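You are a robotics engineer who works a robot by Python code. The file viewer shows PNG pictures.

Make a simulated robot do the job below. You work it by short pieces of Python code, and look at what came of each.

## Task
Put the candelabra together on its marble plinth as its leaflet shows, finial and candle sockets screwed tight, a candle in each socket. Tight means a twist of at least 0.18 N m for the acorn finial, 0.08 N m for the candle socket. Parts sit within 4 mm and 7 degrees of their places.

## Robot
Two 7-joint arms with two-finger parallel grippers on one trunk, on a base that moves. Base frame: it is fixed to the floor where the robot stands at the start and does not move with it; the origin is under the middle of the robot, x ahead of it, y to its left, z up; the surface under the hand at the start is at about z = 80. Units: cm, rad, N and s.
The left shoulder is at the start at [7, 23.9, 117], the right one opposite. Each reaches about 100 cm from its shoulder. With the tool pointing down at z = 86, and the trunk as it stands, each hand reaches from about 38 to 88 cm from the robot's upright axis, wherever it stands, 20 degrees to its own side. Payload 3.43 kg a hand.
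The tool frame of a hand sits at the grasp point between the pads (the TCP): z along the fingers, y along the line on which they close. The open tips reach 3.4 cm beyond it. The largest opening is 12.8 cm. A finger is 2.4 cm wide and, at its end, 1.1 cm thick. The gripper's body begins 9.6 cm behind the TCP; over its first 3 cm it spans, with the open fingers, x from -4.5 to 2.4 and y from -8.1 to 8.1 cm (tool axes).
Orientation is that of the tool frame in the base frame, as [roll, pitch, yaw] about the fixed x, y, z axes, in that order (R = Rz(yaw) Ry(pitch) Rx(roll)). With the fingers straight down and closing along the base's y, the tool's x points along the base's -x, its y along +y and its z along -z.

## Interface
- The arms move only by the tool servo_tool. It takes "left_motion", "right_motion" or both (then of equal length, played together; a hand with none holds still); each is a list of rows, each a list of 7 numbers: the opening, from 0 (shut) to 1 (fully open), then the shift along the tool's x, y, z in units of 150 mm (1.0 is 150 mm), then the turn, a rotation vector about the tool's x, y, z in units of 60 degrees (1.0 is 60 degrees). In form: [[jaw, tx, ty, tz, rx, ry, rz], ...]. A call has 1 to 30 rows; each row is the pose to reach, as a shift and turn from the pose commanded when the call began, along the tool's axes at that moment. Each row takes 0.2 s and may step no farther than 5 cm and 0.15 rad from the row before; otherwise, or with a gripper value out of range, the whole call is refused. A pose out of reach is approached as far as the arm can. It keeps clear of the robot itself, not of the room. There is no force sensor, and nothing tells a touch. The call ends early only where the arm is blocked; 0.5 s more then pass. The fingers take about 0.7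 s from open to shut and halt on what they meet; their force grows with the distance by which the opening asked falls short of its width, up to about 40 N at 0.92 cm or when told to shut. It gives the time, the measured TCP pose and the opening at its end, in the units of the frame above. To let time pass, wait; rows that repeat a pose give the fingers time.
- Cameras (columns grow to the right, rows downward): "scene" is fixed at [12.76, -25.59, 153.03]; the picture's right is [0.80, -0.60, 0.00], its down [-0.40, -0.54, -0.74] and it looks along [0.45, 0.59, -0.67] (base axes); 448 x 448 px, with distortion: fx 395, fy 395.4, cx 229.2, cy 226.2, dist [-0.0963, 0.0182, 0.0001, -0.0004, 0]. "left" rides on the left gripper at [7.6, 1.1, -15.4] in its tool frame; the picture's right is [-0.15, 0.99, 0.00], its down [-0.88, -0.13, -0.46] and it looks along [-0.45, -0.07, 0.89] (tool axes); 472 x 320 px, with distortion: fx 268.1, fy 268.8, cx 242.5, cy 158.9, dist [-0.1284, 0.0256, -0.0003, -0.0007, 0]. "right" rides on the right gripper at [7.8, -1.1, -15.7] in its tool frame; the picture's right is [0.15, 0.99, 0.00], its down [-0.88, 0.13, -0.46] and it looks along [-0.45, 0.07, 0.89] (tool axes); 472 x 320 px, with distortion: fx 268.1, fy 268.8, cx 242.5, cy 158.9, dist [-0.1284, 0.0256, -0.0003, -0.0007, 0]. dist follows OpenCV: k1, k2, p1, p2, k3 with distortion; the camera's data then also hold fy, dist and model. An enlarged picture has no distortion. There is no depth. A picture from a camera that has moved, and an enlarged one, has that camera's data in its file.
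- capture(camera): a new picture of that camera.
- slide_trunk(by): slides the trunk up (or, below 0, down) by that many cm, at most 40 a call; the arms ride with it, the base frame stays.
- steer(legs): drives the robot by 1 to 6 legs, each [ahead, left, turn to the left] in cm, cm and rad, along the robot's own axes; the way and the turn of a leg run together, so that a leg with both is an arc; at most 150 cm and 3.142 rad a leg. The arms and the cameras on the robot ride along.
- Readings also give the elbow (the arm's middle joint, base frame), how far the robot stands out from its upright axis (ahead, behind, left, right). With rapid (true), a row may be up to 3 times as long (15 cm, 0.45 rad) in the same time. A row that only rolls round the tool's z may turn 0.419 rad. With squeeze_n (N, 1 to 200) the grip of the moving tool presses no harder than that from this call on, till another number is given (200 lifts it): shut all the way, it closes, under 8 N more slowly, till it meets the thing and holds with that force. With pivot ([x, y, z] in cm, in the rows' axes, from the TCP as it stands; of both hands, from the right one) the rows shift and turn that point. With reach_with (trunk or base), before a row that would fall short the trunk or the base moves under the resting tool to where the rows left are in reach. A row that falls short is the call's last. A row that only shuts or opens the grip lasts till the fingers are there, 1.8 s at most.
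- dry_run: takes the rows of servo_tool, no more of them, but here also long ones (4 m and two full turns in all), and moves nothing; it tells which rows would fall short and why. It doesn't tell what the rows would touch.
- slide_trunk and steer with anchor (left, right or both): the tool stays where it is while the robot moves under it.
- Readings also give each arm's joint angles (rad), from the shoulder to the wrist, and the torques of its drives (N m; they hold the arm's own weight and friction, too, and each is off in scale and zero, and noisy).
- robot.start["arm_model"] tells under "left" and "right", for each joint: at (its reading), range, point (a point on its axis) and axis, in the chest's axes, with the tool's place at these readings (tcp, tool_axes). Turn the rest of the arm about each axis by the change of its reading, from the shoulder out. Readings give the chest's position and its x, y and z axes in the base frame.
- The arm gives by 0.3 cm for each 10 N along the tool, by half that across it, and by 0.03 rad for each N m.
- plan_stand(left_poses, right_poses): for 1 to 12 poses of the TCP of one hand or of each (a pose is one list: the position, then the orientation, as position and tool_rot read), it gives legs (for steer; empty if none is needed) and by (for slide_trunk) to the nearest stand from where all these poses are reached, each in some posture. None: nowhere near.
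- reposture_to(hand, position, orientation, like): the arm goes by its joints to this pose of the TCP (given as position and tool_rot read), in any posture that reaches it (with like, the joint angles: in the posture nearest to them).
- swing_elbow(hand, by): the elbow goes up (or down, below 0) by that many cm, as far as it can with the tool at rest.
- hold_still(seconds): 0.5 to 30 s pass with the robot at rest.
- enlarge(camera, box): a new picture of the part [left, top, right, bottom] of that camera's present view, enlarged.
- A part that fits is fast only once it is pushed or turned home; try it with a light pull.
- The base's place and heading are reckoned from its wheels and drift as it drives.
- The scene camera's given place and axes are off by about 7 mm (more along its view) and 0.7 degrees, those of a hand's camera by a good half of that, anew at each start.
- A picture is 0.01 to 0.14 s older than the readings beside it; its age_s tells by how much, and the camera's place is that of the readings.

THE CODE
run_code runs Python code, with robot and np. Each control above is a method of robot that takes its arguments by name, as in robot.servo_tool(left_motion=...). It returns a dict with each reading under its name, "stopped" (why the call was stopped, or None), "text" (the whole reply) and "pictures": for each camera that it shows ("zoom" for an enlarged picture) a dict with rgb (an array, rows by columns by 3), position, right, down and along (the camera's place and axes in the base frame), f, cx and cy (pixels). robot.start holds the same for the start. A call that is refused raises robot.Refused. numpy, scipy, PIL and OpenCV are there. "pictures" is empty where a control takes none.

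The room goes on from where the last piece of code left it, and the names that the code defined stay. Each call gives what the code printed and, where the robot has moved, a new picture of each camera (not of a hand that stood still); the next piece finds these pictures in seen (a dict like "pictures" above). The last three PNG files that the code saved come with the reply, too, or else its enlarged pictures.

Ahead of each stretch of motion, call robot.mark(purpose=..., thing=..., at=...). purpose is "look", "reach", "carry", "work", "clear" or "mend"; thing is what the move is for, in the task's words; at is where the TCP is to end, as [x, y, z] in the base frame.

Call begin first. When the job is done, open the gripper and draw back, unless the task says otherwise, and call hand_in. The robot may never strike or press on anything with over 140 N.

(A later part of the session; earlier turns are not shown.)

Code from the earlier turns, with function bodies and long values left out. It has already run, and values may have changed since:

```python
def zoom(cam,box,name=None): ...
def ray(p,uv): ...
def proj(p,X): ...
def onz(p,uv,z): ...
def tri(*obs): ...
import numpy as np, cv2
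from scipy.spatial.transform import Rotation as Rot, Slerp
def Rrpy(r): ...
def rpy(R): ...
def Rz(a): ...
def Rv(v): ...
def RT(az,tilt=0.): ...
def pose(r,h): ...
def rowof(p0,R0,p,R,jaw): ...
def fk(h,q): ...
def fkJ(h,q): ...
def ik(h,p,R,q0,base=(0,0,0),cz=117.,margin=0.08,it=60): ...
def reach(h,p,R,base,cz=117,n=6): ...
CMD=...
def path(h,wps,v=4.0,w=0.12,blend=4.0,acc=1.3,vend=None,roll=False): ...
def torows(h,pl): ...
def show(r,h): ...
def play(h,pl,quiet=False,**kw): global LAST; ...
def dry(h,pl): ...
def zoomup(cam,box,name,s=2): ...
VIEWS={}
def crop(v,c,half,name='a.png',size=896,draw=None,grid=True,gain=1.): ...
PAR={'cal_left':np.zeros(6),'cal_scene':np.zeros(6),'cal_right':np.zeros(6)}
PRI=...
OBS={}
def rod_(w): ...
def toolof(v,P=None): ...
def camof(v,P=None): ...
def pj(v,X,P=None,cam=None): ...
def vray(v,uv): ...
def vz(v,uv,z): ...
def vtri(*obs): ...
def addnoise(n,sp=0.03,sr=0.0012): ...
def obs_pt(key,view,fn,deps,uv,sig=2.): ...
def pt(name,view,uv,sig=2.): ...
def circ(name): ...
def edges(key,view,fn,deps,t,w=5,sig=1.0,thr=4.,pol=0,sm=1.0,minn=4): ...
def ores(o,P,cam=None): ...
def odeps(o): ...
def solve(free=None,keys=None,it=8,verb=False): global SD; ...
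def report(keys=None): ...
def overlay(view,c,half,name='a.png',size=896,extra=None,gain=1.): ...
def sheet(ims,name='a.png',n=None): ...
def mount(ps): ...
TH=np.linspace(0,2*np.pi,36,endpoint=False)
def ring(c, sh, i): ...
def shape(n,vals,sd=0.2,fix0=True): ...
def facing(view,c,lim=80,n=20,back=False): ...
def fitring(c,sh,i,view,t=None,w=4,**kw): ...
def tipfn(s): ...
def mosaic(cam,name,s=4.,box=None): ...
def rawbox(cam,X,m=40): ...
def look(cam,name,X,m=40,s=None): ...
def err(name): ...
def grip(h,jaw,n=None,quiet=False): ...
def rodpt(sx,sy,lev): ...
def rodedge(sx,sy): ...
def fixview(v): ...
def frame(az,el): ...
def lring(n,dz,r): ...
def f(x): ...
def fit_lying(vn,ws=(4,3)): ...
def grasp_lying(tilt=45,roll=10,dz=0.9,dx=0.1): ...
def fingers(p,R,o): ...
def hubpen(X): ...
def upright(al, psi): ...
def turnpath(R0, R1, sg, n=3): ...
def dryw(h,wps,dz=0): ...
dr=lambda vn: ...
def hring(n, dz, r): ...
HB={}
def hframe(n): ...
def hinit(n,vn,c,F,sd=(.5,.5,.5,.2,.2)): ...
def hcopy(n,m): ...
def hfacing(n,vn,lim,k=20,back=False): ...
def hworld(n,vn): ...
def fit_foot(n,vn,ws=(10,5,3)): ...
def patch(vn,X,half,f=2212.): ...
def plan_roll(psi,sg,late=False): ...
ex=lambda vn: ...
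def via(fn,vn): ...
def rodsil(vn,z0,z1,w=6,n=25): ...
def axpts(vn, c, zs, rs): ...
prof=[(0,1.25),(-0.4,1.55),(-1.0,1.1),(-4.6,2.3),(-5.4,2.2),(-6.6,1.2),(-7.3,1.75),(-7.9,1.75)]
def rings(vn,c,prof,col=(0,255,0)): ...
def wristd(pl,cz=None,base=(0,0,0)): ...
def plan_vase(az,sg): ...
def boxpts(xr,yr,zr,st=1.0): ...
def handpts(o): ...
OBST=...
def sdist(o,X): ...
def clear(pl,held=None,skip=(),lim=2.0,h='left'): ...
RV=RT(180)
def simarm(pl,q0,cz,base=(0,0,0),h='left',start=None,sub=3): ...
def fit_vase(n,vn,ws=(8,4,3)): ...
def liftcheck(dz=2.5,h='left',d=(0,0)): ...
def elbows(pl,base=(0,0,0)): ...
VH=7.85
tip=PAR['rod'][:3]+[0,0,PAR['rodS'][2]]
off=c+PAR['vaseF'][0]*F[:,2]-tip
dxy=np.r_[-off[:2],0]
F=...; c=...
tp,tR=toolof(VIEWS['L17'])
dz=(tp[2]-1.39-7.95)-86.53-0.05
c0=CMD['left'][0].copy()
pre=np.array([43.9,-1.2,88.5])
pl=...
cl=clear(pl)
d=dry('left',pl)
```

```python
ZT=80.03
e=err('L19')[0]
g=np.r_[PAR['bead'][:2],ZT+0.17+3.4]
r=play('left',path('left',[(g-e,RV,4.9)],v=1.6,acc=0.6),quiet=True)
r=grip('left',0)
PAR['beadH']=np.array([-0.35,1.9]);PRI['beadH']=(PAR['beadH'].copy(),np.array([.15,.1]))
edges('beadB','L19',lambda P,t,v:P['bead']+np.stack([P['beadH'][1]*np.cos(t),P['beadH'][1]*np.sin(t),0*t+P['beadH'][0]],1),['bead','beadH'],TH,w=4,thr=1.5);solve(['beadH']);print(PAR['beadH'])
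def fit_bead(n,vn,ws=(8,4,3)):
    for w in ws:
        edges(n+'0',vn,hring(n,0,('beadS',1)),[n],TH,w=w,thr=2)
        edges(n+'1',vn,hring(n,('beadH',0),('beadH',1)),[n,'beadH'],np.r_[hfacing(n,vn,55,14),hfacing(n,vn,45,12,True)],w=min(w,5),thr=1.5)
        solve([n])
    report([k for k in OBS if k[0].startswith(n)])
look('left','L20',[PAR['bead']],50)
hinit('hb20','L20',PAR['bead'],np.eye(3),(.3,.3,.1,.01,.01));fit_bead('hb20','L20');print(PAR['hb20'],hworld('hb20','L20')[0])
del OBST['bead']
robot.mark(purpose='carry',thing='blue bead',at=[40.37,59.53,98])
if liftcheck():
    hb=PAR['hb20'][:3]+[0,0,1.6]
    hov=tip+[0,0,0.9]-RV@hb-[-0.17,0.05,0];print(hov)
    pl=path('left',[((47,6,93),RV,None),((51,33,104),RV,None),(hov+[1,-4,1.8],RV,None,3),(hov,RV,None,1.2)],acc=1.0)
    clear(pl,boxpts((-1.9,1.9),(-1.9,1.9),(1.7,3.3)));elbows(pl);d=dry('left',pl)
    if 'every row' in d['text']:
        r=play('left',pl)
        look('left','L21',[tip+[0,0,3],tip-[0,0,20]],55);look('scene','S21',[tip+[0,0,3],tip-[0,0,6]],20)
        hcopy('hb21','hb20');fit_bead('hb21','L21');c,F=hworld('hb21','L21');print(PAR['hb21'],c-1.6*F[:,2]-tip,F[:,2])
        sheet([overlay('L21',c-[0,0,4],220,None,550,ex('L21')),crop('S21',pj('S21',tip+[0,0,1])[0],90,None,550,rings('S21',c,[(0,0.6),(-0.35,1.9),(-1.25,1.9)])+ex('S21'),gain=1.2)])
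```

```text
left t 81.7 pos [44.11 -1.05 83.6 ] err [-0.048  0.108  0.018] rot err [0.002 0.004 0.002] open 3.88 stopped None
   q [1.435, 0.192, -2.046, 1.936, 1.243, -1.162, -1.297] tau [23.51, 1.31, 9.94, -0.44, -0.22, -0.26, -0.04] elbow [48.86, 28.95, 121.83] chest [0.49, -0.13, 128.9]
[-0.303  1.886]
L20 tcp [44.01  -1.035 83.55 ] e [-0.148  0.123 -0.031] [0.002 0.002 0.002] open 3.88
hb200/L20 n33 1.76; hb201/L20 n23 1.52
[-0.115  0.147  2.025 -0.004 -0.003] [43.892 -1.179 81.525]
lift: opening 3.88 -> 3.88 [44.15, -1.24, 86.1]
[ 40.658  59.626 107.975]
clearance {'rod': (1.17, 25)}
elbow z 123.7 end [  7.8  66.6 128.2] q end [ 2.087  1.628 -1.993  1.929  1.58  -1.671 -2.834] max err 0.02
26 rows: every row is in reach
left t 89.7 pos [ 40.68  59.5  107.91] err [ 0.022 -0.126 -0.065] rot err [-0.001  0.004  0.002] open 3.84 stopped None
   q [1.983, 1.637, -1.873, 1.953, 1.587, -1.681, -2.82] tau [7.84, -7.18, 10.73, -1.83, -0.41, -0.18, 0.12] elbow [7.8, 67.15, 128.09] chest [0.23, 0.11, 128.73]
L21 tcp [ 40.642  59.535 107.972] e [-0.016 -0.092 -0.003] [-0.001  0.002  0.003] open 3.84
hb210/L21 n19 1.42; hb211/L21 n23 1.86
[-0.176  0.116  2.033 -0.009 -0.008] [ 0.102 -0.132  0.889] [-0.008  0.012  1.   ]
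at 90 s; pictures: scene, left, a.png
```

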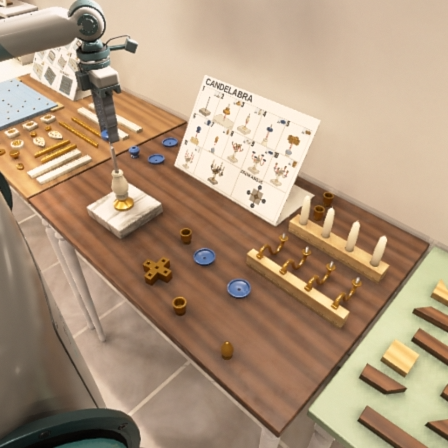

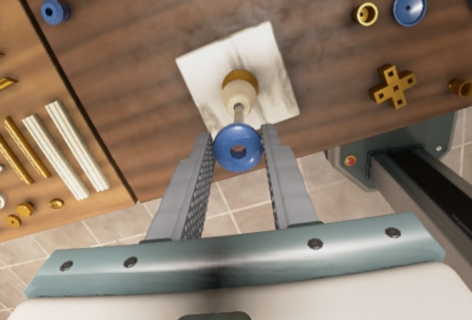

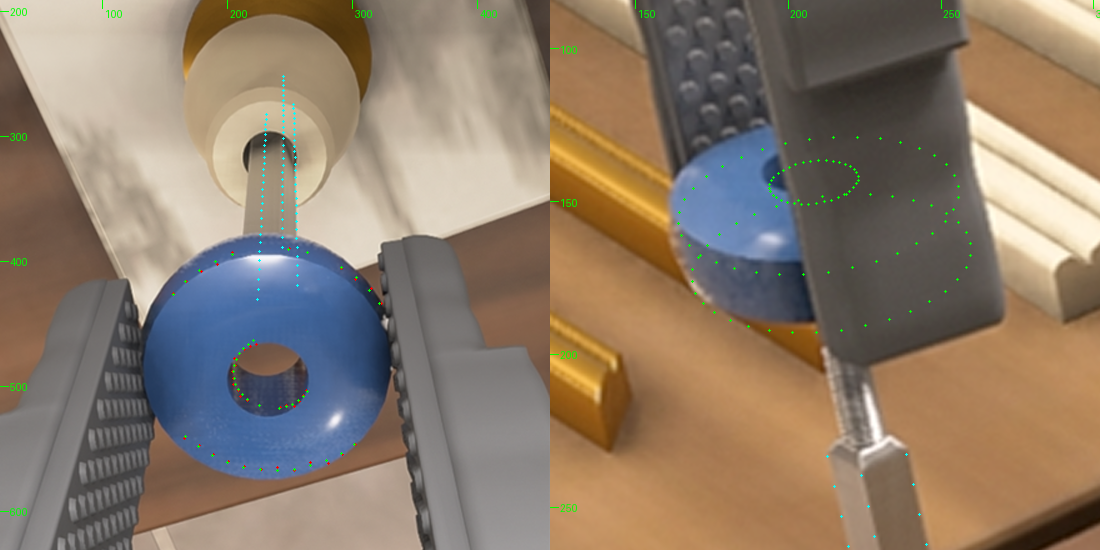

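```python
def coarse(vn,curves,rad=16,sm=1.2):
    """curves: list of (fn,t); returns the pixel shift with the best edge score"""
    v=VIEWS[vn];U=[];N=[]
    for fn,t in curves:
        u=pj(v,fn(PAR,t,v));tg=pj(v,fn(PAR,t+1e-3,v))-u;tg/=np.linalg.norm(tg,axis=1)[:,None];U.append(u);N.append(np.stack([tg[:,1],-tg[:,0]],1))
    U=np.vstack(U);N=np.vstack(N)
    x0,y0=np.maximum(0,U.min(0)-rad-8).astype(int);x1,y1=(U.max(0)+rad+8).astype(int)
    im=cv2.GaussianBlur(v['rgb'][y0:y1,x0:x1].astype(np.float32),(0,0),sm);gy,gx=np.gradient(im,axis=(0,1))
    best=(-1,None)
    for dx in np.arange(-rad,rad+1):
        for dy in np.arange(-rad,rad+1):
            i=np.clip(np.round(U[:,1]+dy-y0).astype(int),0,im.shape[0]-1);j=np.clip(np.round(U[:,0]+dx-x0).astype(int),0,im.shape[1]-1)
            s=np.sqrt(np.linalg.norm(gx[i,j]*N[:,:1]+gy[i,j]*N[:,1:],axis=1)).sum()
            if s>best[0]:best=(s,np.array([dx,dy],float))
    return best[1]
def hcoarse(n,vn,curves,rad=16):
    # shift the held thing across the tool (x,y) to the best match
    d=coarse(vn,curves,rad);v=VIEWS[vn];tp,tR=toolof(v);X=tp+tR@PAR[n][:3];u=pj(v,X)[0]
    J=np.stack([(pj(v,X+0.01*tR[:,k])[0]-u)/0.01 for k in (0,1)],1);PAR[n][:2]+=np.linalg.solve(J,d);PRI[n]=(PAR[n].copy(),PRI[n][1]);return d
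def wcoarse(n,vn,curves,rad=16):
    d=coarse(vn,curves,rad);X=PAR[n][:3];PAR[n][:3]=vz(vn,pj(vn,X)[0]+d,X[2]);return d
def ncoarse(vn,X,curves,rad=16):
    # shift the view's pose so that the curves match
    d=coarse(vn,curves,rad);PAR['n_'+vn][:3]-=vz(vn,pj(vn,X)[0]+d,X[2])-X;return d
def drop(*pre):
    for k in [k for k in OBS if k[0].startswith(pre)]:del OBS[k]
drop('hb20','hb21')
def fit_bead(n,vn):
    print(hcoarse(n,vn,[(hring(n,0,0.6),TH),(hring(n,-0.3,1.89),TH)]))
    for w in (4,3):
        edges(n+'0',vn,hring(n,0,('beadS',1)),[n],TH,w=w,thr=1.5)
        edges(n+'1',vn,hring(n,('beadH',0),('beadH',1)),[n,'beadH'],np.r_[hfacing(n,vn,45,14),hfacing(n,vn,45,12,True)],w=w,thr=1.5)
        solve([n])
    report([k for k in OBS if k[0].startswith(n)])
for n,vn in (('hb20','L20'),('hb21','L21')):
    PAR[n]=np.array([-0.05,0,1.93,0,0]);PRI[n]=(PAR[n].copy(),np.array([.3,.3,.08,.01,.01]));fit_bead(n,vn);print(PAR[n])
print(hworld('hb20','L20')[0],PAR['bead'])
PAR['vaseOn']=PAR['footOn']+[0,0,7.98];PRI['vaseOn']=(PAR['vaseOn'].copy(),np.array([.1,.1,.1]))
def vasetop(P,t,v):return P['vaseOn']+np.stack([P['vaseH'][0]*np.cos(t),P['vaseH'][0]*np.sin(t),0*t],1)
for w_ in (6,3):
    rodsil('L21',12,16,w_,12)
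    for vn in ('L21','S19'):
        edges('vaseOnT',vn,vasetop,['vaseOn','vaseH'],facing(vn,tip,120,24),w=w_,thr=1.5)
    edges('hb211s','S21',via(hring('hb21',('beadH',0),('beadH',1)),'L21'),['hb21','beadH','n_L21'],facing('S21',tip,1,16)[0]+np.radians(np.linspace(-150,-10,16)),w=w_,thr=1.5)
    solve()
tip=PAR['rod'][:3]+[0,0,PAR['rodS'][2]];c,F=hworld('hb21','L21');off=c-1.6*F[:,2]-tip
report([k for k in OBS if k[1] in ('L21','S21','S19')]);print(PAR['rod'],PAR['vaseOn'],PAR['n_L21'],PAR['hb21'],'off',off,F[:,2])
sheet([overlay('L21',c-[0,0,4],220,None,550),overlay('S21',tip+[0,0,1],90,None,550,ex('S21'),gain=1.2)])
```

```text
[2. 9.]
hb200/L20 n36 0.40; hb201/L20 n26 0.30
[-0.207  0.022  1.873  0.014  0.004]
[2. 8.]
hb210/L21 n36 0.35; hb211/L21 n26 0.41
[-0.196  0.022  1.865  0.014  0.005]
[43.8   -1.055 81.678] [43.96  -1.17  81.631]
hb210/L21 n36 0.34; hb211/L21 n26 0.25; rode-1-1/L21 n11 0.37; rode11/L21 n12 0.12; vaseOnT/L21 n24 0.34; vaseOnT/S19 n22 0.39; hb211s/S21 n16 0.41
[40.39  59.518 83.555  0.217] [40.45  59.572 94.496] [-0.027 -0.02   0.003 -0.    -0.001 -0.   ] [-0.192  0.021  1.876  0.019  0.004] off [ 0.024 -0.002  1.071] [ 0.004 -0.016  1.   ]
at 90 s; pictures: a.png
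```

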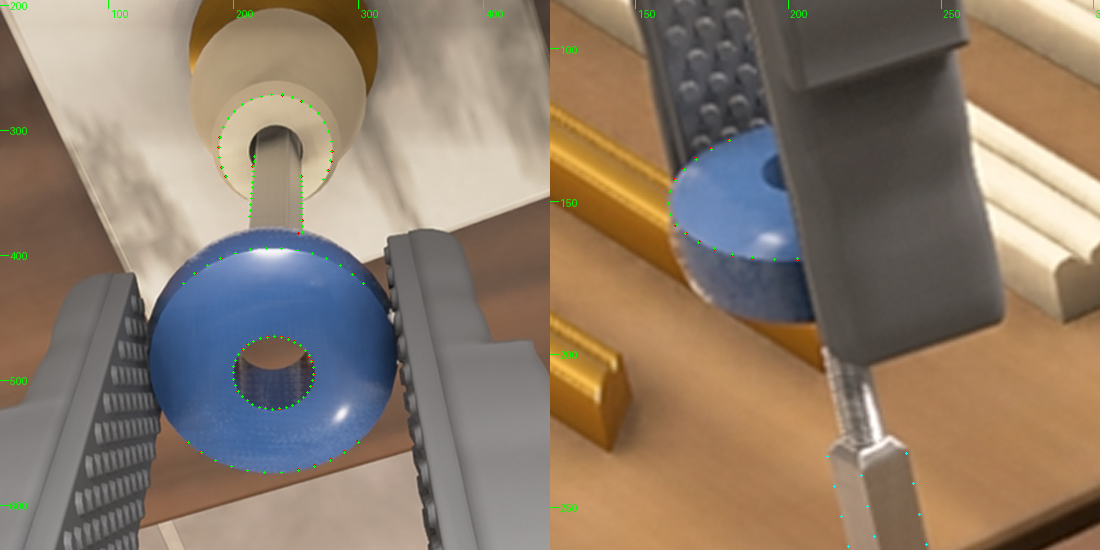

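```python
def threaded(n0,vn,fit,tol=0.12):
    look('left',vn,[tip+[0,0,3],tip-[0,0,12]],50);n=n0[:2]+vn[1:];hcopy(n,n0);fit(n,vn)
    v=VIEWS[vn];dz=PAR[n][2]-PAR[n0][2];ez=(v['tp']-v['cmd'][0])[2]
    print('slip',PAR[n][:3]-PAR[n0][:3],'ez',ez);return n,(abs(dz)<tol and ez<0.3)
c0=CMD['left'][0].copy();dxy=np.r_[-off[:2],0]
r=play('left',path('left',[(c0+dxy+[0,0,-0.6],None,None,0.7),(c0+dxy+[0,0,-3.8],None,None,0.8)],acc=0.4,blend=0.3),quiet=True)
n,ok=threaded('hb21','L22',fit_bead)
c,F=hworld(n,'L22');print(c-tip,ok)
if ok:
    dz=c[2]-1.6-PAR['vaseOn'][2]-0.02
    r=play('left',path('left',[(CMD['left'][0]+[0,0,-dz],None,None,1.3)],acc=0.3))
    look('scene','S23',[tip,PAR['vaseOn']],20)
    sheet([overlay('L22',c,150,None,500),crop('S23',pj('S23',PAR['vaseOn']+[0,0,1])[0],90,None,500,rings('S23',PAR['vaseOn'],[(0,1.3),(1.3,1.89)]),gain=1.2)])
```

```text
L22 tcp [ 40.574  59.621 104.299] e [-0.06  -0.007  0.124] [-0.001  0.001  0.003] open 3.84
[0. 0.]
hb220/L22 n36 0.68; hb221/L22 n26 0.26
slip [ 0.012  0.001 -0.025] ez 0.12375977246541936
[ 0.003  0.078 -0.98 ] True
left t 93.8 pos [40.66 59.53 97.99] err [ 0.026 -0.098  0.147] rot err [-0.001  0.002  0.002] open 3.84 stopped None
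   q [1.801, 1.627, -1.986, 1.939, 1.492, -1.4, -2.819] tau [6.03, -2.74, 9.02, -1.65, -0.12, -0.28, 0.0] elbow [8.0, 66.74, 127.65] chest [0.19, 0.1, 128.74]
at 94 s; pictures: scene, left, a.png
```

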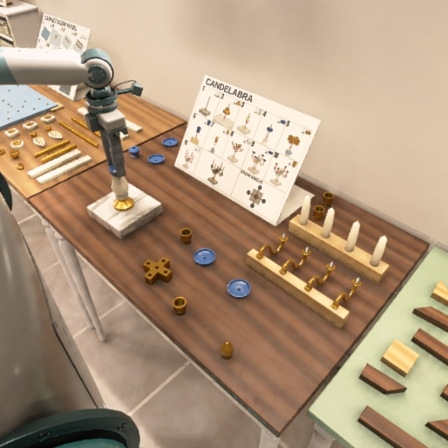

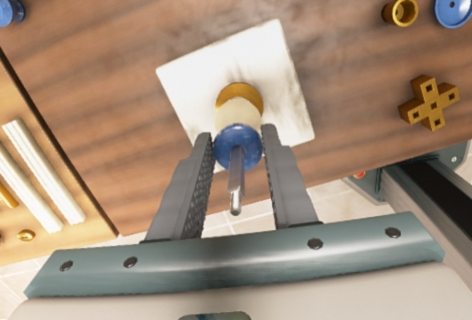

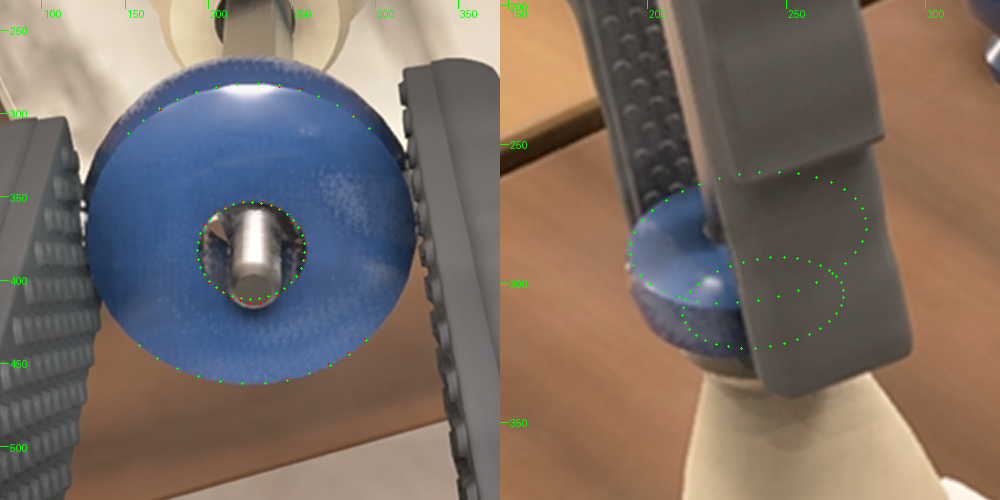

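```python
look('left','L23',[[36.9,34.9,82.5],[31,65,83.5],[49,54,83.5],[46,68,83.5],[34,50,83.5],[56,85,83]],25);look('scene','S23h',[[36.9,34.9,82.5],[31,65,83.5],[49,54,83.5],[46,68,83.5],[34,50,83.5],[56,85,83],[71,87,81]],20)
PAR['plS']=np.array([7.3,0,0]);PRI['plS']=(PAR['plS'].copy(),np.array([.3,.02,.02]))
def pledge(k,dz=0.,dr=0.):
    return lambda P,t,v:P['rod'][:3]+np.stack([0*t+P['plS'][0]+dr,t,0*t+dz],1)@Rz(P['rod'][3]+k*np.pi/2).T
sheet([crop('L23',pj('L23',[36.9,34.9,82.4])[0],130,None,500),crop('S23h',pj('S23h',[36.9,34.9,82.4])[0],130,None,500)],'a.png')
crop('L23',pj('L23',PAR['rod'][:3])[0],400,'b.png',800,[(pj('L23',pledge(k)(PAR,np.linspace(-6.5,6.5,14),None)),(255,0,0)) for k in range(4)])
```

```text
L23 tcp [40.574 59.567 97.972] e [-0.06  -0.061  0.13 ] [-0.     0.001  0.002] open 3.84
at 94 s; pictures: a.png, b.png
```

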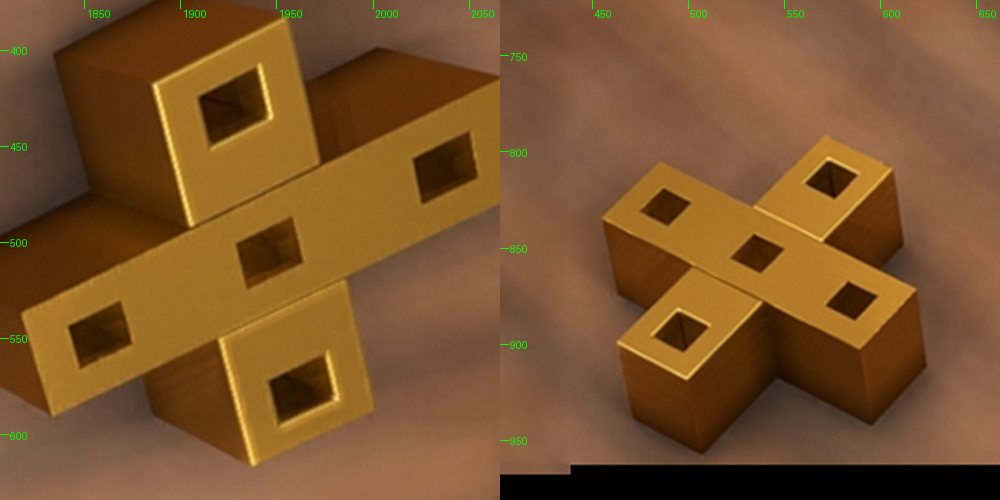

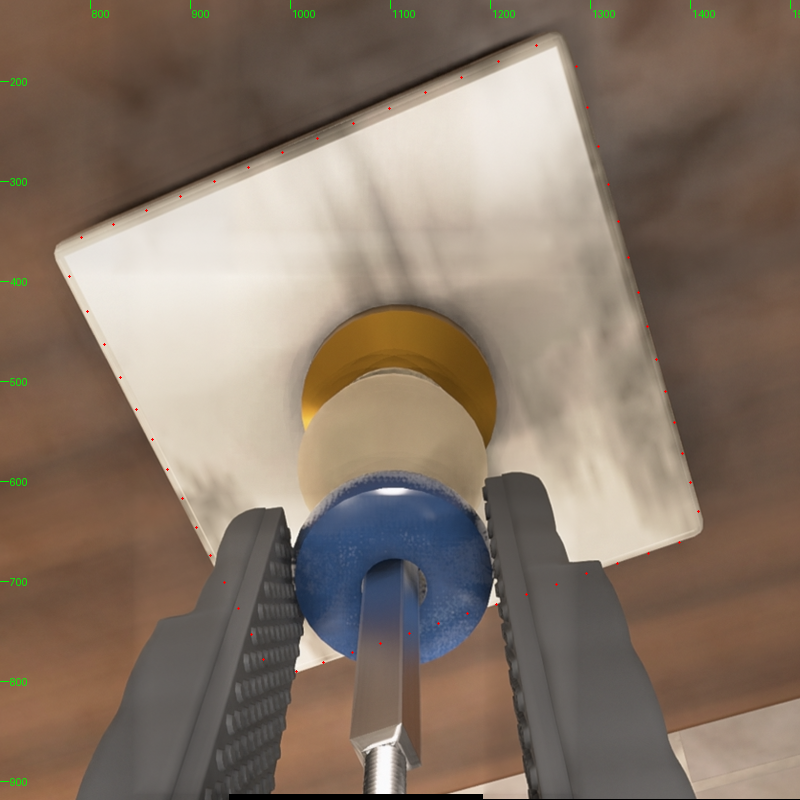

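```python
for w_ in (8,3):
    for k,(a,b) in ((1,(-6.5,6.5)),(3,(-6.5,6.5)),(2,(-6.5,6.5))):
        for vn in ('L23',):
            tt=np.linspace(a,b,27);u=pj(vn,pledge(k)(PAR,tt,None));tt=tt[(u[:,1]<660)|(u[:,0]>1310)|(u[:,0]<910)]
            tt=tt[~((pj(vn,pledge(k)(PAR,tt,None))[:,1]>660)&(pj(vn,pledge(k)(PAR,tt,None))[:,0]<1310))]
            if len(tt)>3: edges('pl%d'%k,vn,pledge(k),['rod','plS'],tt,w=w_,thr=6)
    solve(['rod','plS','n_L23'])
print(PAR['rod'],PAR['plS'],SD['rod']);report([k for k in OBS if k[1]=='L23'])
PAR['hubS']=np.array([3.55,1.0,2.6,0.44,0.44]);PRI['hubS']=(PAR['hubS'].copy(),np.array([.2,.1,.2,.05,.05]))
def hubloc(S,seg,t):
    # seg: (k, kind); t in -1..1
    k,kind=seg;L,W,D,h,hc=S
    if kind=='end':xy=(L+0*t,W*t)
    elif kind=='s+':xy=((L+W)/2+t*(L-W)/2,W+0*t)
    elif kind=='s-':xy=((L+W)/2+t*(L-W)/2,-W+0*t)
    elif kind=='c':xy=(hc+0*t,hc*t)
    else:
        q=np.stack([h+0*t,h*t,0*t],1)@Rz(kind*np.pi/2).T;xy=(D+q[:,0],q[:,1])
    return np.stack([xy[0],xy[1],0*t],1)@Rz(k*np.pi/2).T
SEGS=[(k,kind) for k in range(4) for kind in ('end','s+','s-','c',0,1,2,3)]
def hubw(n,seg): return lambda P,t,v:P[n][:3]+hubloc(P['hubS'],seg,t)@Rz(P[n][3]).T
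def hubh(n,seg):
    def f(P,t,v):
        tp,tR=toolof(v,P);return (P[n][:3]+hubloc(P['hubS'],seg,t)@(HB[n]@rod_(P[n][3:6])).T)@tR.T+tp
    return f
TS=np.linspace(-0.65,0.65,5)
def fit_hub(n,vn,fn=hubw,w=3,segs=SEGS,deps=()):
    for s in segs: edges('%s_%s%s'%(n,*s),vn,fn(n,s),[n,'hubS']+list(deps),TS,w=w,thr=2,minn=3,sig=1.5)
def rms(pre):
    r=np.concatenate([ores(o,PAR) for k,o in OBS.items() if k[0].startswith(pre)]);return len(r),round(1.48*np.median(abs(r)),2)
sc=260/500;u0=pj('S23h',[36.9,34.9,82.4])[0].astype(int)-130
a,b,c_=[vz('S23h',u0+np.array(u)*sc,82.45) for u in ((257,253),(330,178),(182,330))];print(a,b,c_)
PAR['hub']=np.r_[a,np.arctan2(*(b-c_)[1::-1])];print(PAR['hub'])
for w_ in (6,3,3):
    fit_hub('hub','L23',w=w_);fit_hub('hub','S23h',w=min(w_,4));solve(['hub','hubS','n_L23'])
solve();print(PAR['hub'],PAR['hubS'],rms('hub_'),PAR['rod'])
sheet([overlay('L23',PAR['hub'][:3],150,None,500),overlay('S23h',PAR['hub'][:3],100,None,500)])
```

```text
[40.39  59.519 83.556  0.225] [7.353 0.    0.   ] [0.003 0.002 0.01  0.002]
pl1/L23 n17 0.31; pl3/L23 n27 0.53; pl2/L23 n6 0.12
[36.945 34.713 82.45 ] [39.34  35.711 82.45 ] [34.57  33.724 82.45 ]
[36.945 34.713 82.45   0.395]
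[36.911 34.621 82.549  0.389] [3.582 0.99  2.594 0.417 0.422] (315, np.float64(0.36)) [40.401 59.521 83.527  0.228]
at 94 s; pictures: a.png
```

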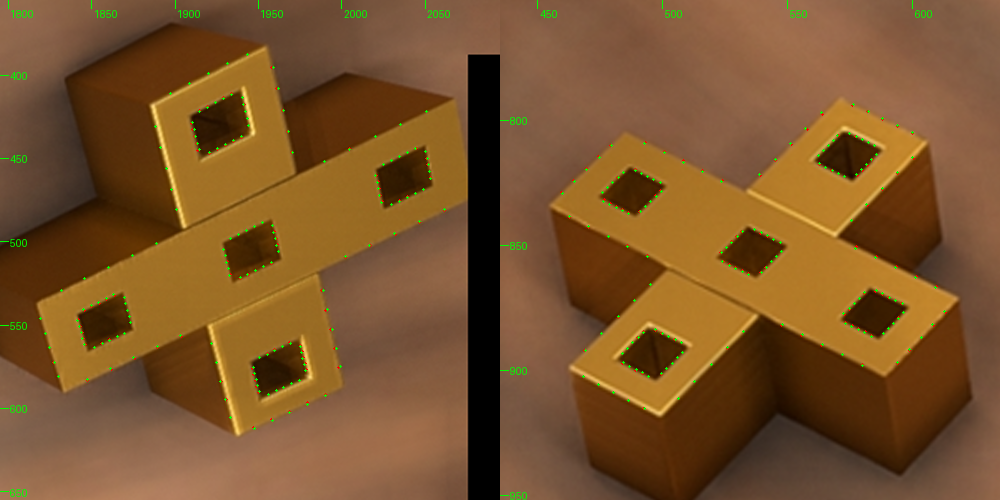

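```python
c0=CMD['left'][0].copy()
robot.mark(purpose='clear',thing='blue bead',at=list(c0+[5,0,4]))
r=play('left',[(c0-[0,0,0.06],RV,3.9),(c0-[0,0,0.06],RV,5.0)],quiet=True)
OBST['beadOn']=('c',40.4,59.53,2.0,94.5,96.1);OBST['hub']=('c',36.91,34.62,3.72,80,82.6)
RH=RT(180+np.degrees(PAR['hub'][3]))
pre=np.r_[PAR['hub'][:2],88.2]
pl=path('left',[(c0+[1.2,0,2.3],RV,6.0,2),(c0+[5.5,-1.5,3.2],RV,6.5,3),((44,44,96),RT(193),8),(pre+[0.6,0.6,2],RH,8.8,3),(pre,RH,8.8,2)],acc=1.1)
cl=clear(pl);print(wristd(pl));elbows(pl);d=dry('left',pl)
if 'every row' in d['text'] and cl.get('rod',(9,))[0]>0.7:
    robot.mark(purpose='reach',thing='hub',at=[36.9,34.6,84])
    r=play('left',pl)
    look('left','L24',[PAR['hub'][:3]],70)
    print(ncoarse('L24',PAR['hub'][:3],[(hubw('hub',s),TS) for s in SEGS]))
    for w_ in (4,3):
        fit_hub('hub','L24',w=w_);solve(['n_L24'])
    solve();print(PAR['hub'],PAR['hubS'],PAR['n_L24'],rms('hub_'))
    look('scene','S24',[tip,PAR['vaseOn']],20)
    sheet([overlay('L24',PAR['hub'][:3],220,None,500),crop('S24',pj('S24',PAR['vaseOn']+[0,0,3])[0],120,None,500,ex('S24')+rings('S24',PAR['vaseOn'],[(1.3,1.89)]))])
```

```text
clearance {'rod': (1.95, 0), 'vaseTop': (0.95, 0), 'beadOn': (0.5, 0)}
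(np.float64(35.9), np.float64(51.5))
elbow z 126.1 end [ 24.5  62.7 126.1] q end [ 1.501  1.203 -2.105  2.353  1.108 -1.177 -1.503] max err 0.02
15 rows: every row is in reach
left t 98.4 pos [36.93 34.63 88.15] err [ 0.019  0.009 -0.05 ] rot err [-0.001  0.003  0.002] open 8.83 stopped None
   q [1.515, 1.201, -2.126, 2.372, 1.093, -1.178, -1.477] tau [13.04, 3.64, 7.67, 0.95, -0.38, -0.2, 0.0] elbow [25.05, 62.78, 126.32] chest [0.34, 0.02, 128.84]
L24 tcp [36.832 34.598 88.125] e [-0.08  -0.023 -0.075] [0.    0.002 0.003] open 8.83
[-1.  3.]
[36.899 34.624 82.547  0.388] [3.575 0.985 2.592 0.422 0.426] [ 0.065  0.005  0.026 -0.     0.     0.   ] (475, np.float64(0.57))
at 98 s; pictures: scene, left, a.png
```

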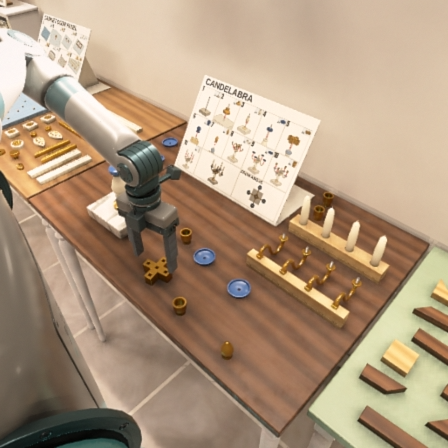

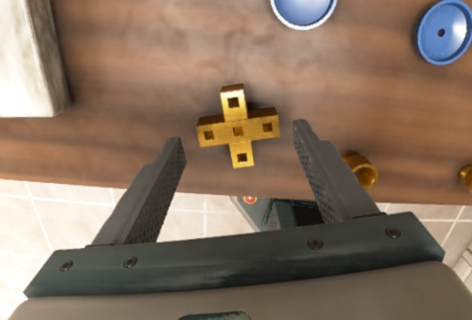

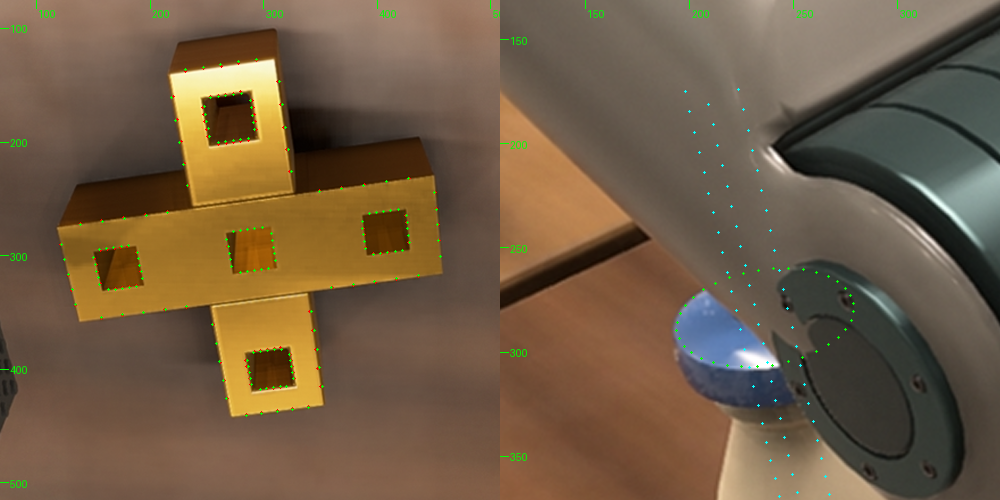

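```python
e=err('L24')[0]
g=np.r_[PAR['hub'][:2],ZT+0.4+3.4]
r=play('left',path('left',[(g-e,RH,8.2)],v=1.6,acc=0.6),quiet=True)
r=grip('left',0)
def fit_hhub(n,vn,rad=12):
    print(hcoarse(n,vn,[(hubh(n,s),TS) for s in SEGS],rad),end=' ')
    for w_ in (4,3):
        fit_hub(n,vn,hubh,w_,[s for s in SEGS if not (s[1]=='end' and s[0] in (1,3))]);solve([n])
    print(rms(n+'_'),PAR[n])
look('left','L25',[PAR['hub'][:3]],75)
hinit('hh25','L25',PAR['hub'][:3],Rz(PAR['hub'][3]),(.3,.3,.1,.01,.01,.05));fit_hhub('hh25','L25')
del OBST['hub']
robot.mark(purpose='carry',thing='hub',at=[40.4,59.52,100])
if liftcheck():
    Ft=hframe('hh25');RHf=Rz(PAR['rod'][3])@Ft.T
    print(Rot.from_matrix(RHf@RT(193.06).T).as_rotvec())
    hb=PAR['hh25'][:3]-2.5*Ft[:,2]
    hov=tip+[0,0,0.9]-RHf@hb-[-0.05,-0.05,0];print(hov)
    pl=path('left',[((42,37,93),RH,None),((46,46,105),RT(196),None),(hov+[1,-3.5,1.8],RHf,None,3),(hov,RHf,None,1.2)],acc=1.0)
    clear(pl,boxpts((-3.6,3.6),(-3.6,3.6),(1.2,3.8)));elbows(pl);print(wristd(pl));d=dry('left',pl)
    if 'every row' in d['text']:
        r=play('left',pl)
        look('left','L26',[tip+[0,0,3],tip-[0,0,20]],75);look('scene','S26',[tip+[0,0,3],tip-[0,0,6]],20)
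        hcopy('hh26','hh25');fit_hhub('hh26','L26');c,F=hworld('hh26','L26');print(c-2.5*F[:,2]-tip,Rot.from_matrix(F).as_rotvec())
        hp=np.vstack([hubh('hh26',s)(PAR,TS,VIEWS['L26']) for s in SEGS])
        sheet([overlay('L26',c-[0,0,3],300,None,550,ex('L26')),crop('S26',pj('S26',tip+[0,0,1])[0],120,None,550,[(pj('S26',hp),(0,255,0))]+ex('S26'),gain=1.2)])
```

```text
left t 101.6 pos [36.94 34.63 83.82] err [ 0.026 -0.013 -0.059] rot err [-0.002  0.     0.   ] open 7.12 stopped None
   q [1.454, 1.159, -2.178, 2.309, 1.009, -1.1, -1.449] tau [13.42, 4.4, 7.78, 1.52, -0.28, -0.3, 0.08] elbow [26.1, 62.24, 124.49] chest [0.32, 0.03, 128.58]
L25 tcp [36.889 34.69  83.832] e [-0.026  0.047 -0.047] [-0.001  0.001  0.   ] open 7.12
[-4. -1.] (150, np.float64(1.23)) [-0.038 -0.015  1.389  0.001 -0.006 -0.005]
lift: opening 7.12 -> 7.12 [36.95, 34.68, 86.5]
[-0.004  0.006  0.006]
[ 40.489  59.568 108.216]
clearance {'rod': (0.92, 16)}
elbow z 125.9 end [  7.8  66.6 128.1] q end [ 2.023  1.626 -1.917  1.927  1.593 -1.685 -2.6  ] max err 0.02
(np.float64(36.9), np.float64(49.2))
17 rows: every row is in reach
left t 107.3 pos [ 40.65  59.69 107.99] err [ 0.161  0.122 -0.226] rot err [-0.003 -0.001 -0.003] open 7.12 stopped None
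   q [1.927, 1.637, -1.817, 1.946, 1.595, -1.682, -2.595] tau [8.84, -6.61, 11.97, -2.13, -0.23, -0.32, -0.03] elbow [8.07, 67.0, 127.88] chest [0.36, 0.1, 128.67]
L26 tcp [ 40.609  59.67  108.031] e [ 0.12   0.102 -0.185] [-0.002 -0.001 -0.001] open 7.12
[ 0. -1.] (150, np.float64(0.8)) [-0.02  -0.014  1.374  0.001 -0.008 -0.004]
[0.198 0.151 0.73 ] [-0.001 -0.003  0.228]
at 107 s; pictures: scene, left, a.png
```

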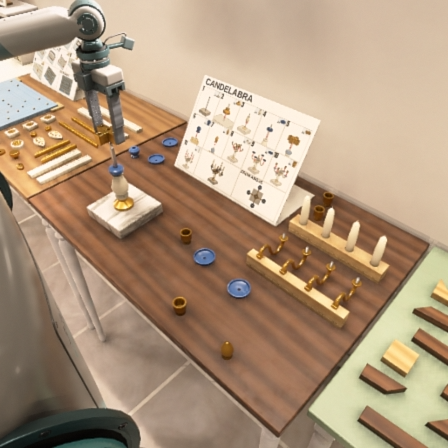

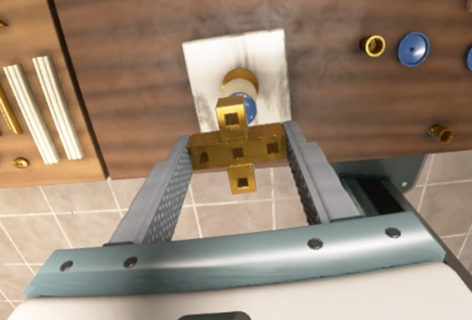

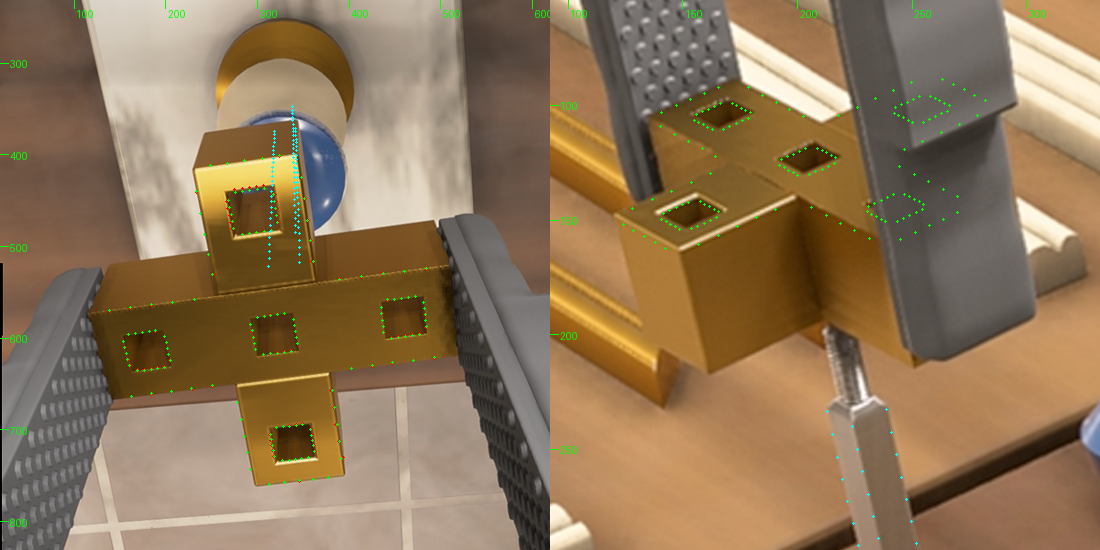

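```python
def anchor(vn,ws=(6,3),pl=(0,1,3),foot=95):
    for w_ in ws:
        if foot: fitring('footOn','footS',2,vn,facing(vn,PAR['footOn'],foot),w=w_)
        for k in pl: edges('pl%d'%k,vn,pledge(k),['rod','plS'],np.linspace(-6,6,25),w=w_,thr=6)
        solve(['n_'+vn])
anchor('L26',pl=(1,3),foot=80)
vis=[s for s in SEGS if (s[0] in (1,2) and s[1] in (0,1,2,3)) or s[1]=='c']
for w_ in (3,2):
    for s in vis: edges('hh26s_%s%s'%s,'S26',via(hubh('hh26',s),'L26'),['hh26','hubS','n_L26'],TS,w=w_,thr=2,minn=3,sig=1.)
    rodsil('S26',13,17.5,3,12)
    solve()
tip=PAR['rod'][:3]+[0,0,PAR['rodS'][2]];c,F=hworld('hh26','L26');off=c-2.5*F[:,2]-tip
print(rms('hh26s'),rms('hh26_'),PAR['rod'],PAR['n_L26'],PAR['hh26'],'off',off,Rot.from_matrix(F).as_rotvec());report([k for k in OBS if k[1] in ('L26','S26') and not k[0].startswith('hh')])
sheet([overlay('L26',c-[0,0,8],330,None,550),overlay('S26',tip+[0,0,1],90,None,550,gain=1.2)])
```

```text
(58, np.float64(0.51)) (150, np.float64(0.93)) [40.394 59.527 83.52   0.227] [-0.003 -0.017  0.018 -0.     0.001  0.001] [ 0.003 -0.008  1.315 -0.003 -0.01  -0.003] off [0.22  0.116 0.819] [-0.005 -0.005  0.23 ]
footOn.2/L26 n20 0.69; pl1/L26 n25 0.52; pl3/L26 n25 0.80; rode-11/S26 n12 0.29; rode1-1/S26 n12 0.37
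at 107 s; pictures: a.png
```

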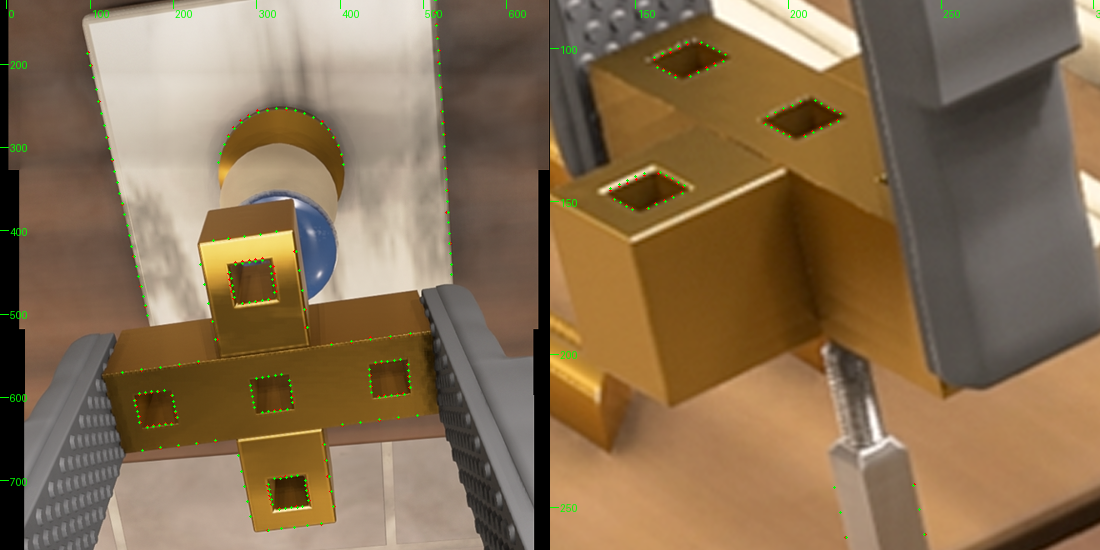

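```python
def hubcheck(k,prev):
    vn,sn,n='L%d'%k,'S%d'%k,'hh%d'%k
    look('left',vn,[tip+[0,0,1],tip-[0,0,20]],75);look('scene',sn,[tip+[0,0,1],tip-[0,0,6]],20)
    hcopy(n,prev);fit_hhub(n,vn,6);anchor(vn,pl=(1,3),foot=80)
    for w_ in (4,2):
        for s in vis: edges('%ss_%s%s'%(n,*s),sn,via(hubh(n,s),vn),[n,'hubS','n_'+vn],TS,w=w_,thr=2,minn=3,sig=1.)
        solve([n,'n_'+vn])
    c,F=hworld(n,vn);off=c-2.5*F[:,2]-tip
    print(rms(n+'s'),PAR['n_'+vn],PAR[n],'off',off,Rot.from_matrix(F).as_rotvec())
    sheet([overlay(vn,c-[0,0,5],330,None,550),overlay(sn,c-[0,0,2],110,None,550,ex(sn),gain=1.2)])
    return off,F
c0=CMD['left'][0].copy();dxy=np.r_[-off[:2],0]
r=play('left',path('left',[(c0+dxy+[0,0,-0.3],None,None,0.5),(c0+dxy+[0,0,-2.25],None,None,0.5)],acc=0.3,blend=0.2))
off,F=hubcheck(27,'hh26')
```

```text
left t 109.0 pos [ 40.31  59.49 106.04] err [0.04  0.038 0.074] rot err [-0.001 -0.004 -0.003] open 7.12 stopped None
   q [1.892, 1.648, -1.838, 1.965, 1.573, -1.628, -2.59] tau [7.1, -4.87, 10.45, -1.69, 0.04, -0.78, 0.05] elbow [7.15, 66.97, 127.94] chest [0.41, 0.1, 128.67]
L27 tcp [ 40.177  59.45  105.952] e [-0.093 -0.002 -0.015] [-0.001 -0.004 -0.002] open 7.12
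[0. 0.] (150, np.float64(0.76)) [-0.003 -0.01   1.325 -0.004 -0.011 -0.002]
(58, np.float64(0.58)) [ 0.077 -0.086  0.044  0.     0.003  0.001] [ 0.024 -0.004  1.268 -0.007 -0.015 -0.001] off [-0.094 -0.174 -1.186] [-0.008 -0.011  0.23 ]
at 109 s; pictures: scene, left, a.png
```

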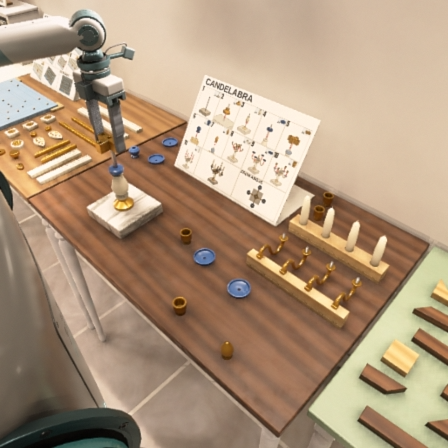

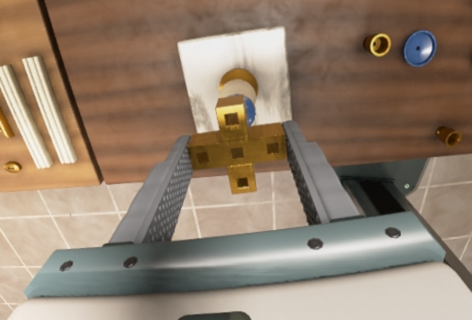

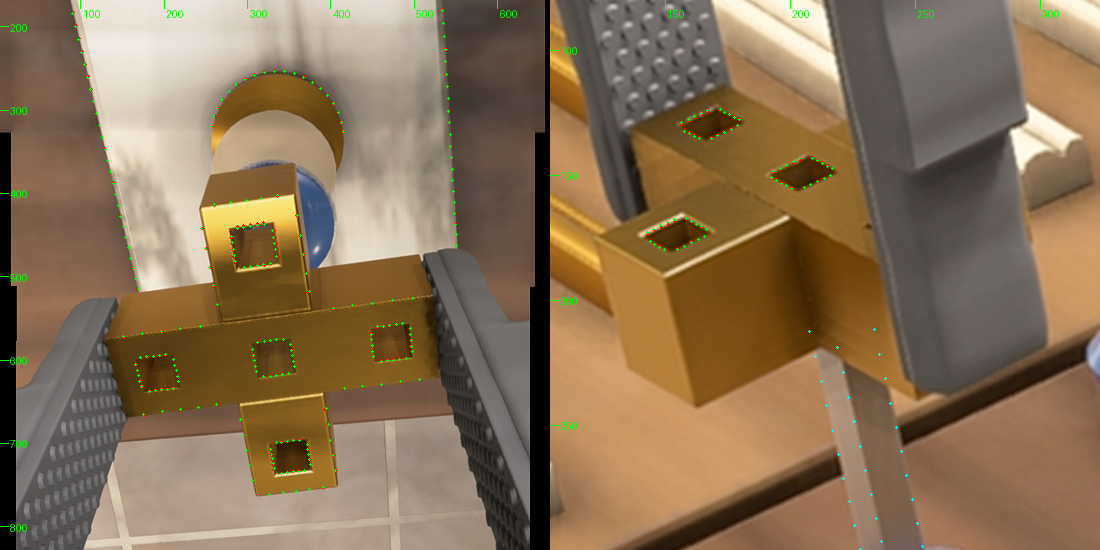

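```python
c0=CMD['left'][0].copy();dxy=np.array([0.09,0.12,0])
r=play('left',path('left',[(c0+dxy+[0,0,-0.15],None,None,0.3),(c0+dxy+[0,0,-1.6],None,None,0.4)],acc=0.3,blend=0.1))
drop('hh27');[OBS.pop(k) for k in list(OBS) if k[1]=='L27']
off,F=hubcheck(28,'hh26')
```

```text
left t 110.6 pos [ 40.53  59.56 104.43] err [ 0.17  -0.012  0.064] rot err [-0.003 -0.006 -0.004] open 7.12 stopped None
   q [1.862, 1.651, -1.855, 1.96, 1.555, -1.581, -2.597] tau [6.23, -3.5, 9.44, -1.96, 0.13, -1.26, -0.01] elbow [7.03, 66.95, 127.5] chest [0.41, -0.07, 128.73]
L28 tcp [ 40.414  59.545 104.388] e [ 0.054 -0.027  0.021] [-0.002 -0.007 -0.003] open 7.12
[0. 0.] (150, np.float64(0.76)) [-0.008 -0.013  1.332 -0.004 -0.01  -0.002]
(56, np.float64(0.57)) [-0.041  0.01   0.034  0.001  0.001  0.001] [ 0.    -0.012  1.313 -0.006 -0.012 -0.001] off [ 0.011  0.017 -2.805] [-0.008 -0.013  0.229]
at 111 s; pictures: scene, left, a.png
```

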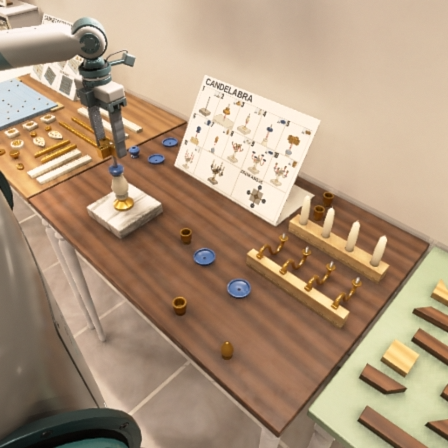

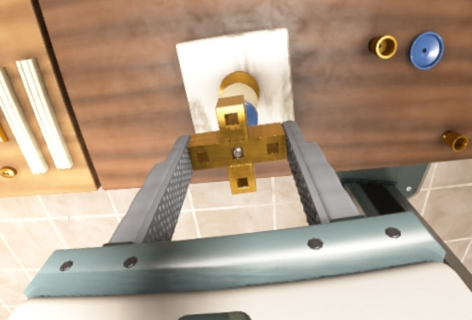

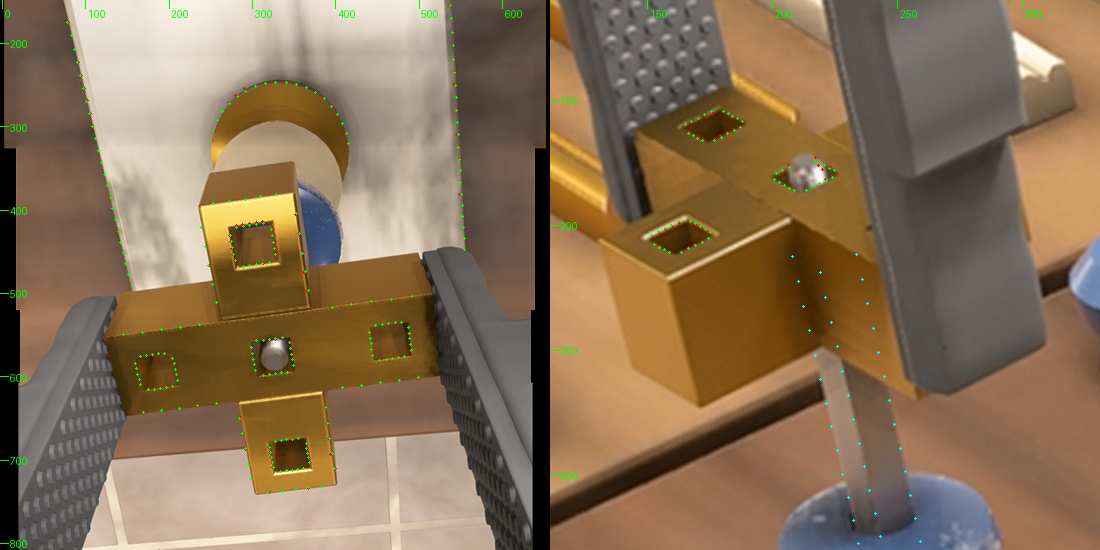

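```python
c0=CMD['left'][0].copy();dxy=np.array([0.1,0.0,0])
dz=tip[2]+off[2]-(PAR['vaseOn'][2]+1.6);print(dz)
r=play('left',path('left',[(c0+dxy+[0,0,-0.4],None,None,0.5),(c0+dxy+[0,0,-dz],None,None,0.8)],acc=0.3,blend=0.1))
drop('hh28');[OBS.pop(k) for k in list(OBS) if k[1]=='L28']
off,F=hubcheck(29,'hh26');print('hub bottom z',tip[2]+off[2])
```

```text
4.528831656653821
left t 112.6 pos [40.43 59.61 99.98] err [-0.03   0.038  0.142] rot err [-0.003 -0.001 -0.002] open 7.12 stopped None
   q [1.782, 1.635, -1.909, 1.944, 1.517, -1.459, -2.597] tau [7.4, -3.13, 10.69, -1.8, -0.62, -0.32, 0.07] elbow [7.61, 66.85, 127.65] chest [0.19, 0.14, 128.74]
L29 tcp [40.432 59.614 99.967] e [-0.028  0.042  0.13 ] [-0.002 -0.001 -0.001] open 7.12
[-1.  0.] (136, np.float64(0.93)) [-0.035 -0.024  1.384 -0.011 -0.004  0.003]
(56, np.float64(0.76)) [ 0.037 -0.045  0.045  0.001  0.001  0.   ] [-0.02  -0.02   1.354 -0.007 -0.008  0.001] off [ 0.053  0.028 -7.256] [-0.009 -0.003  0.233]
hub bottom z 96.15851304993522
at 113 s; pictures: scene, left, a.png
```

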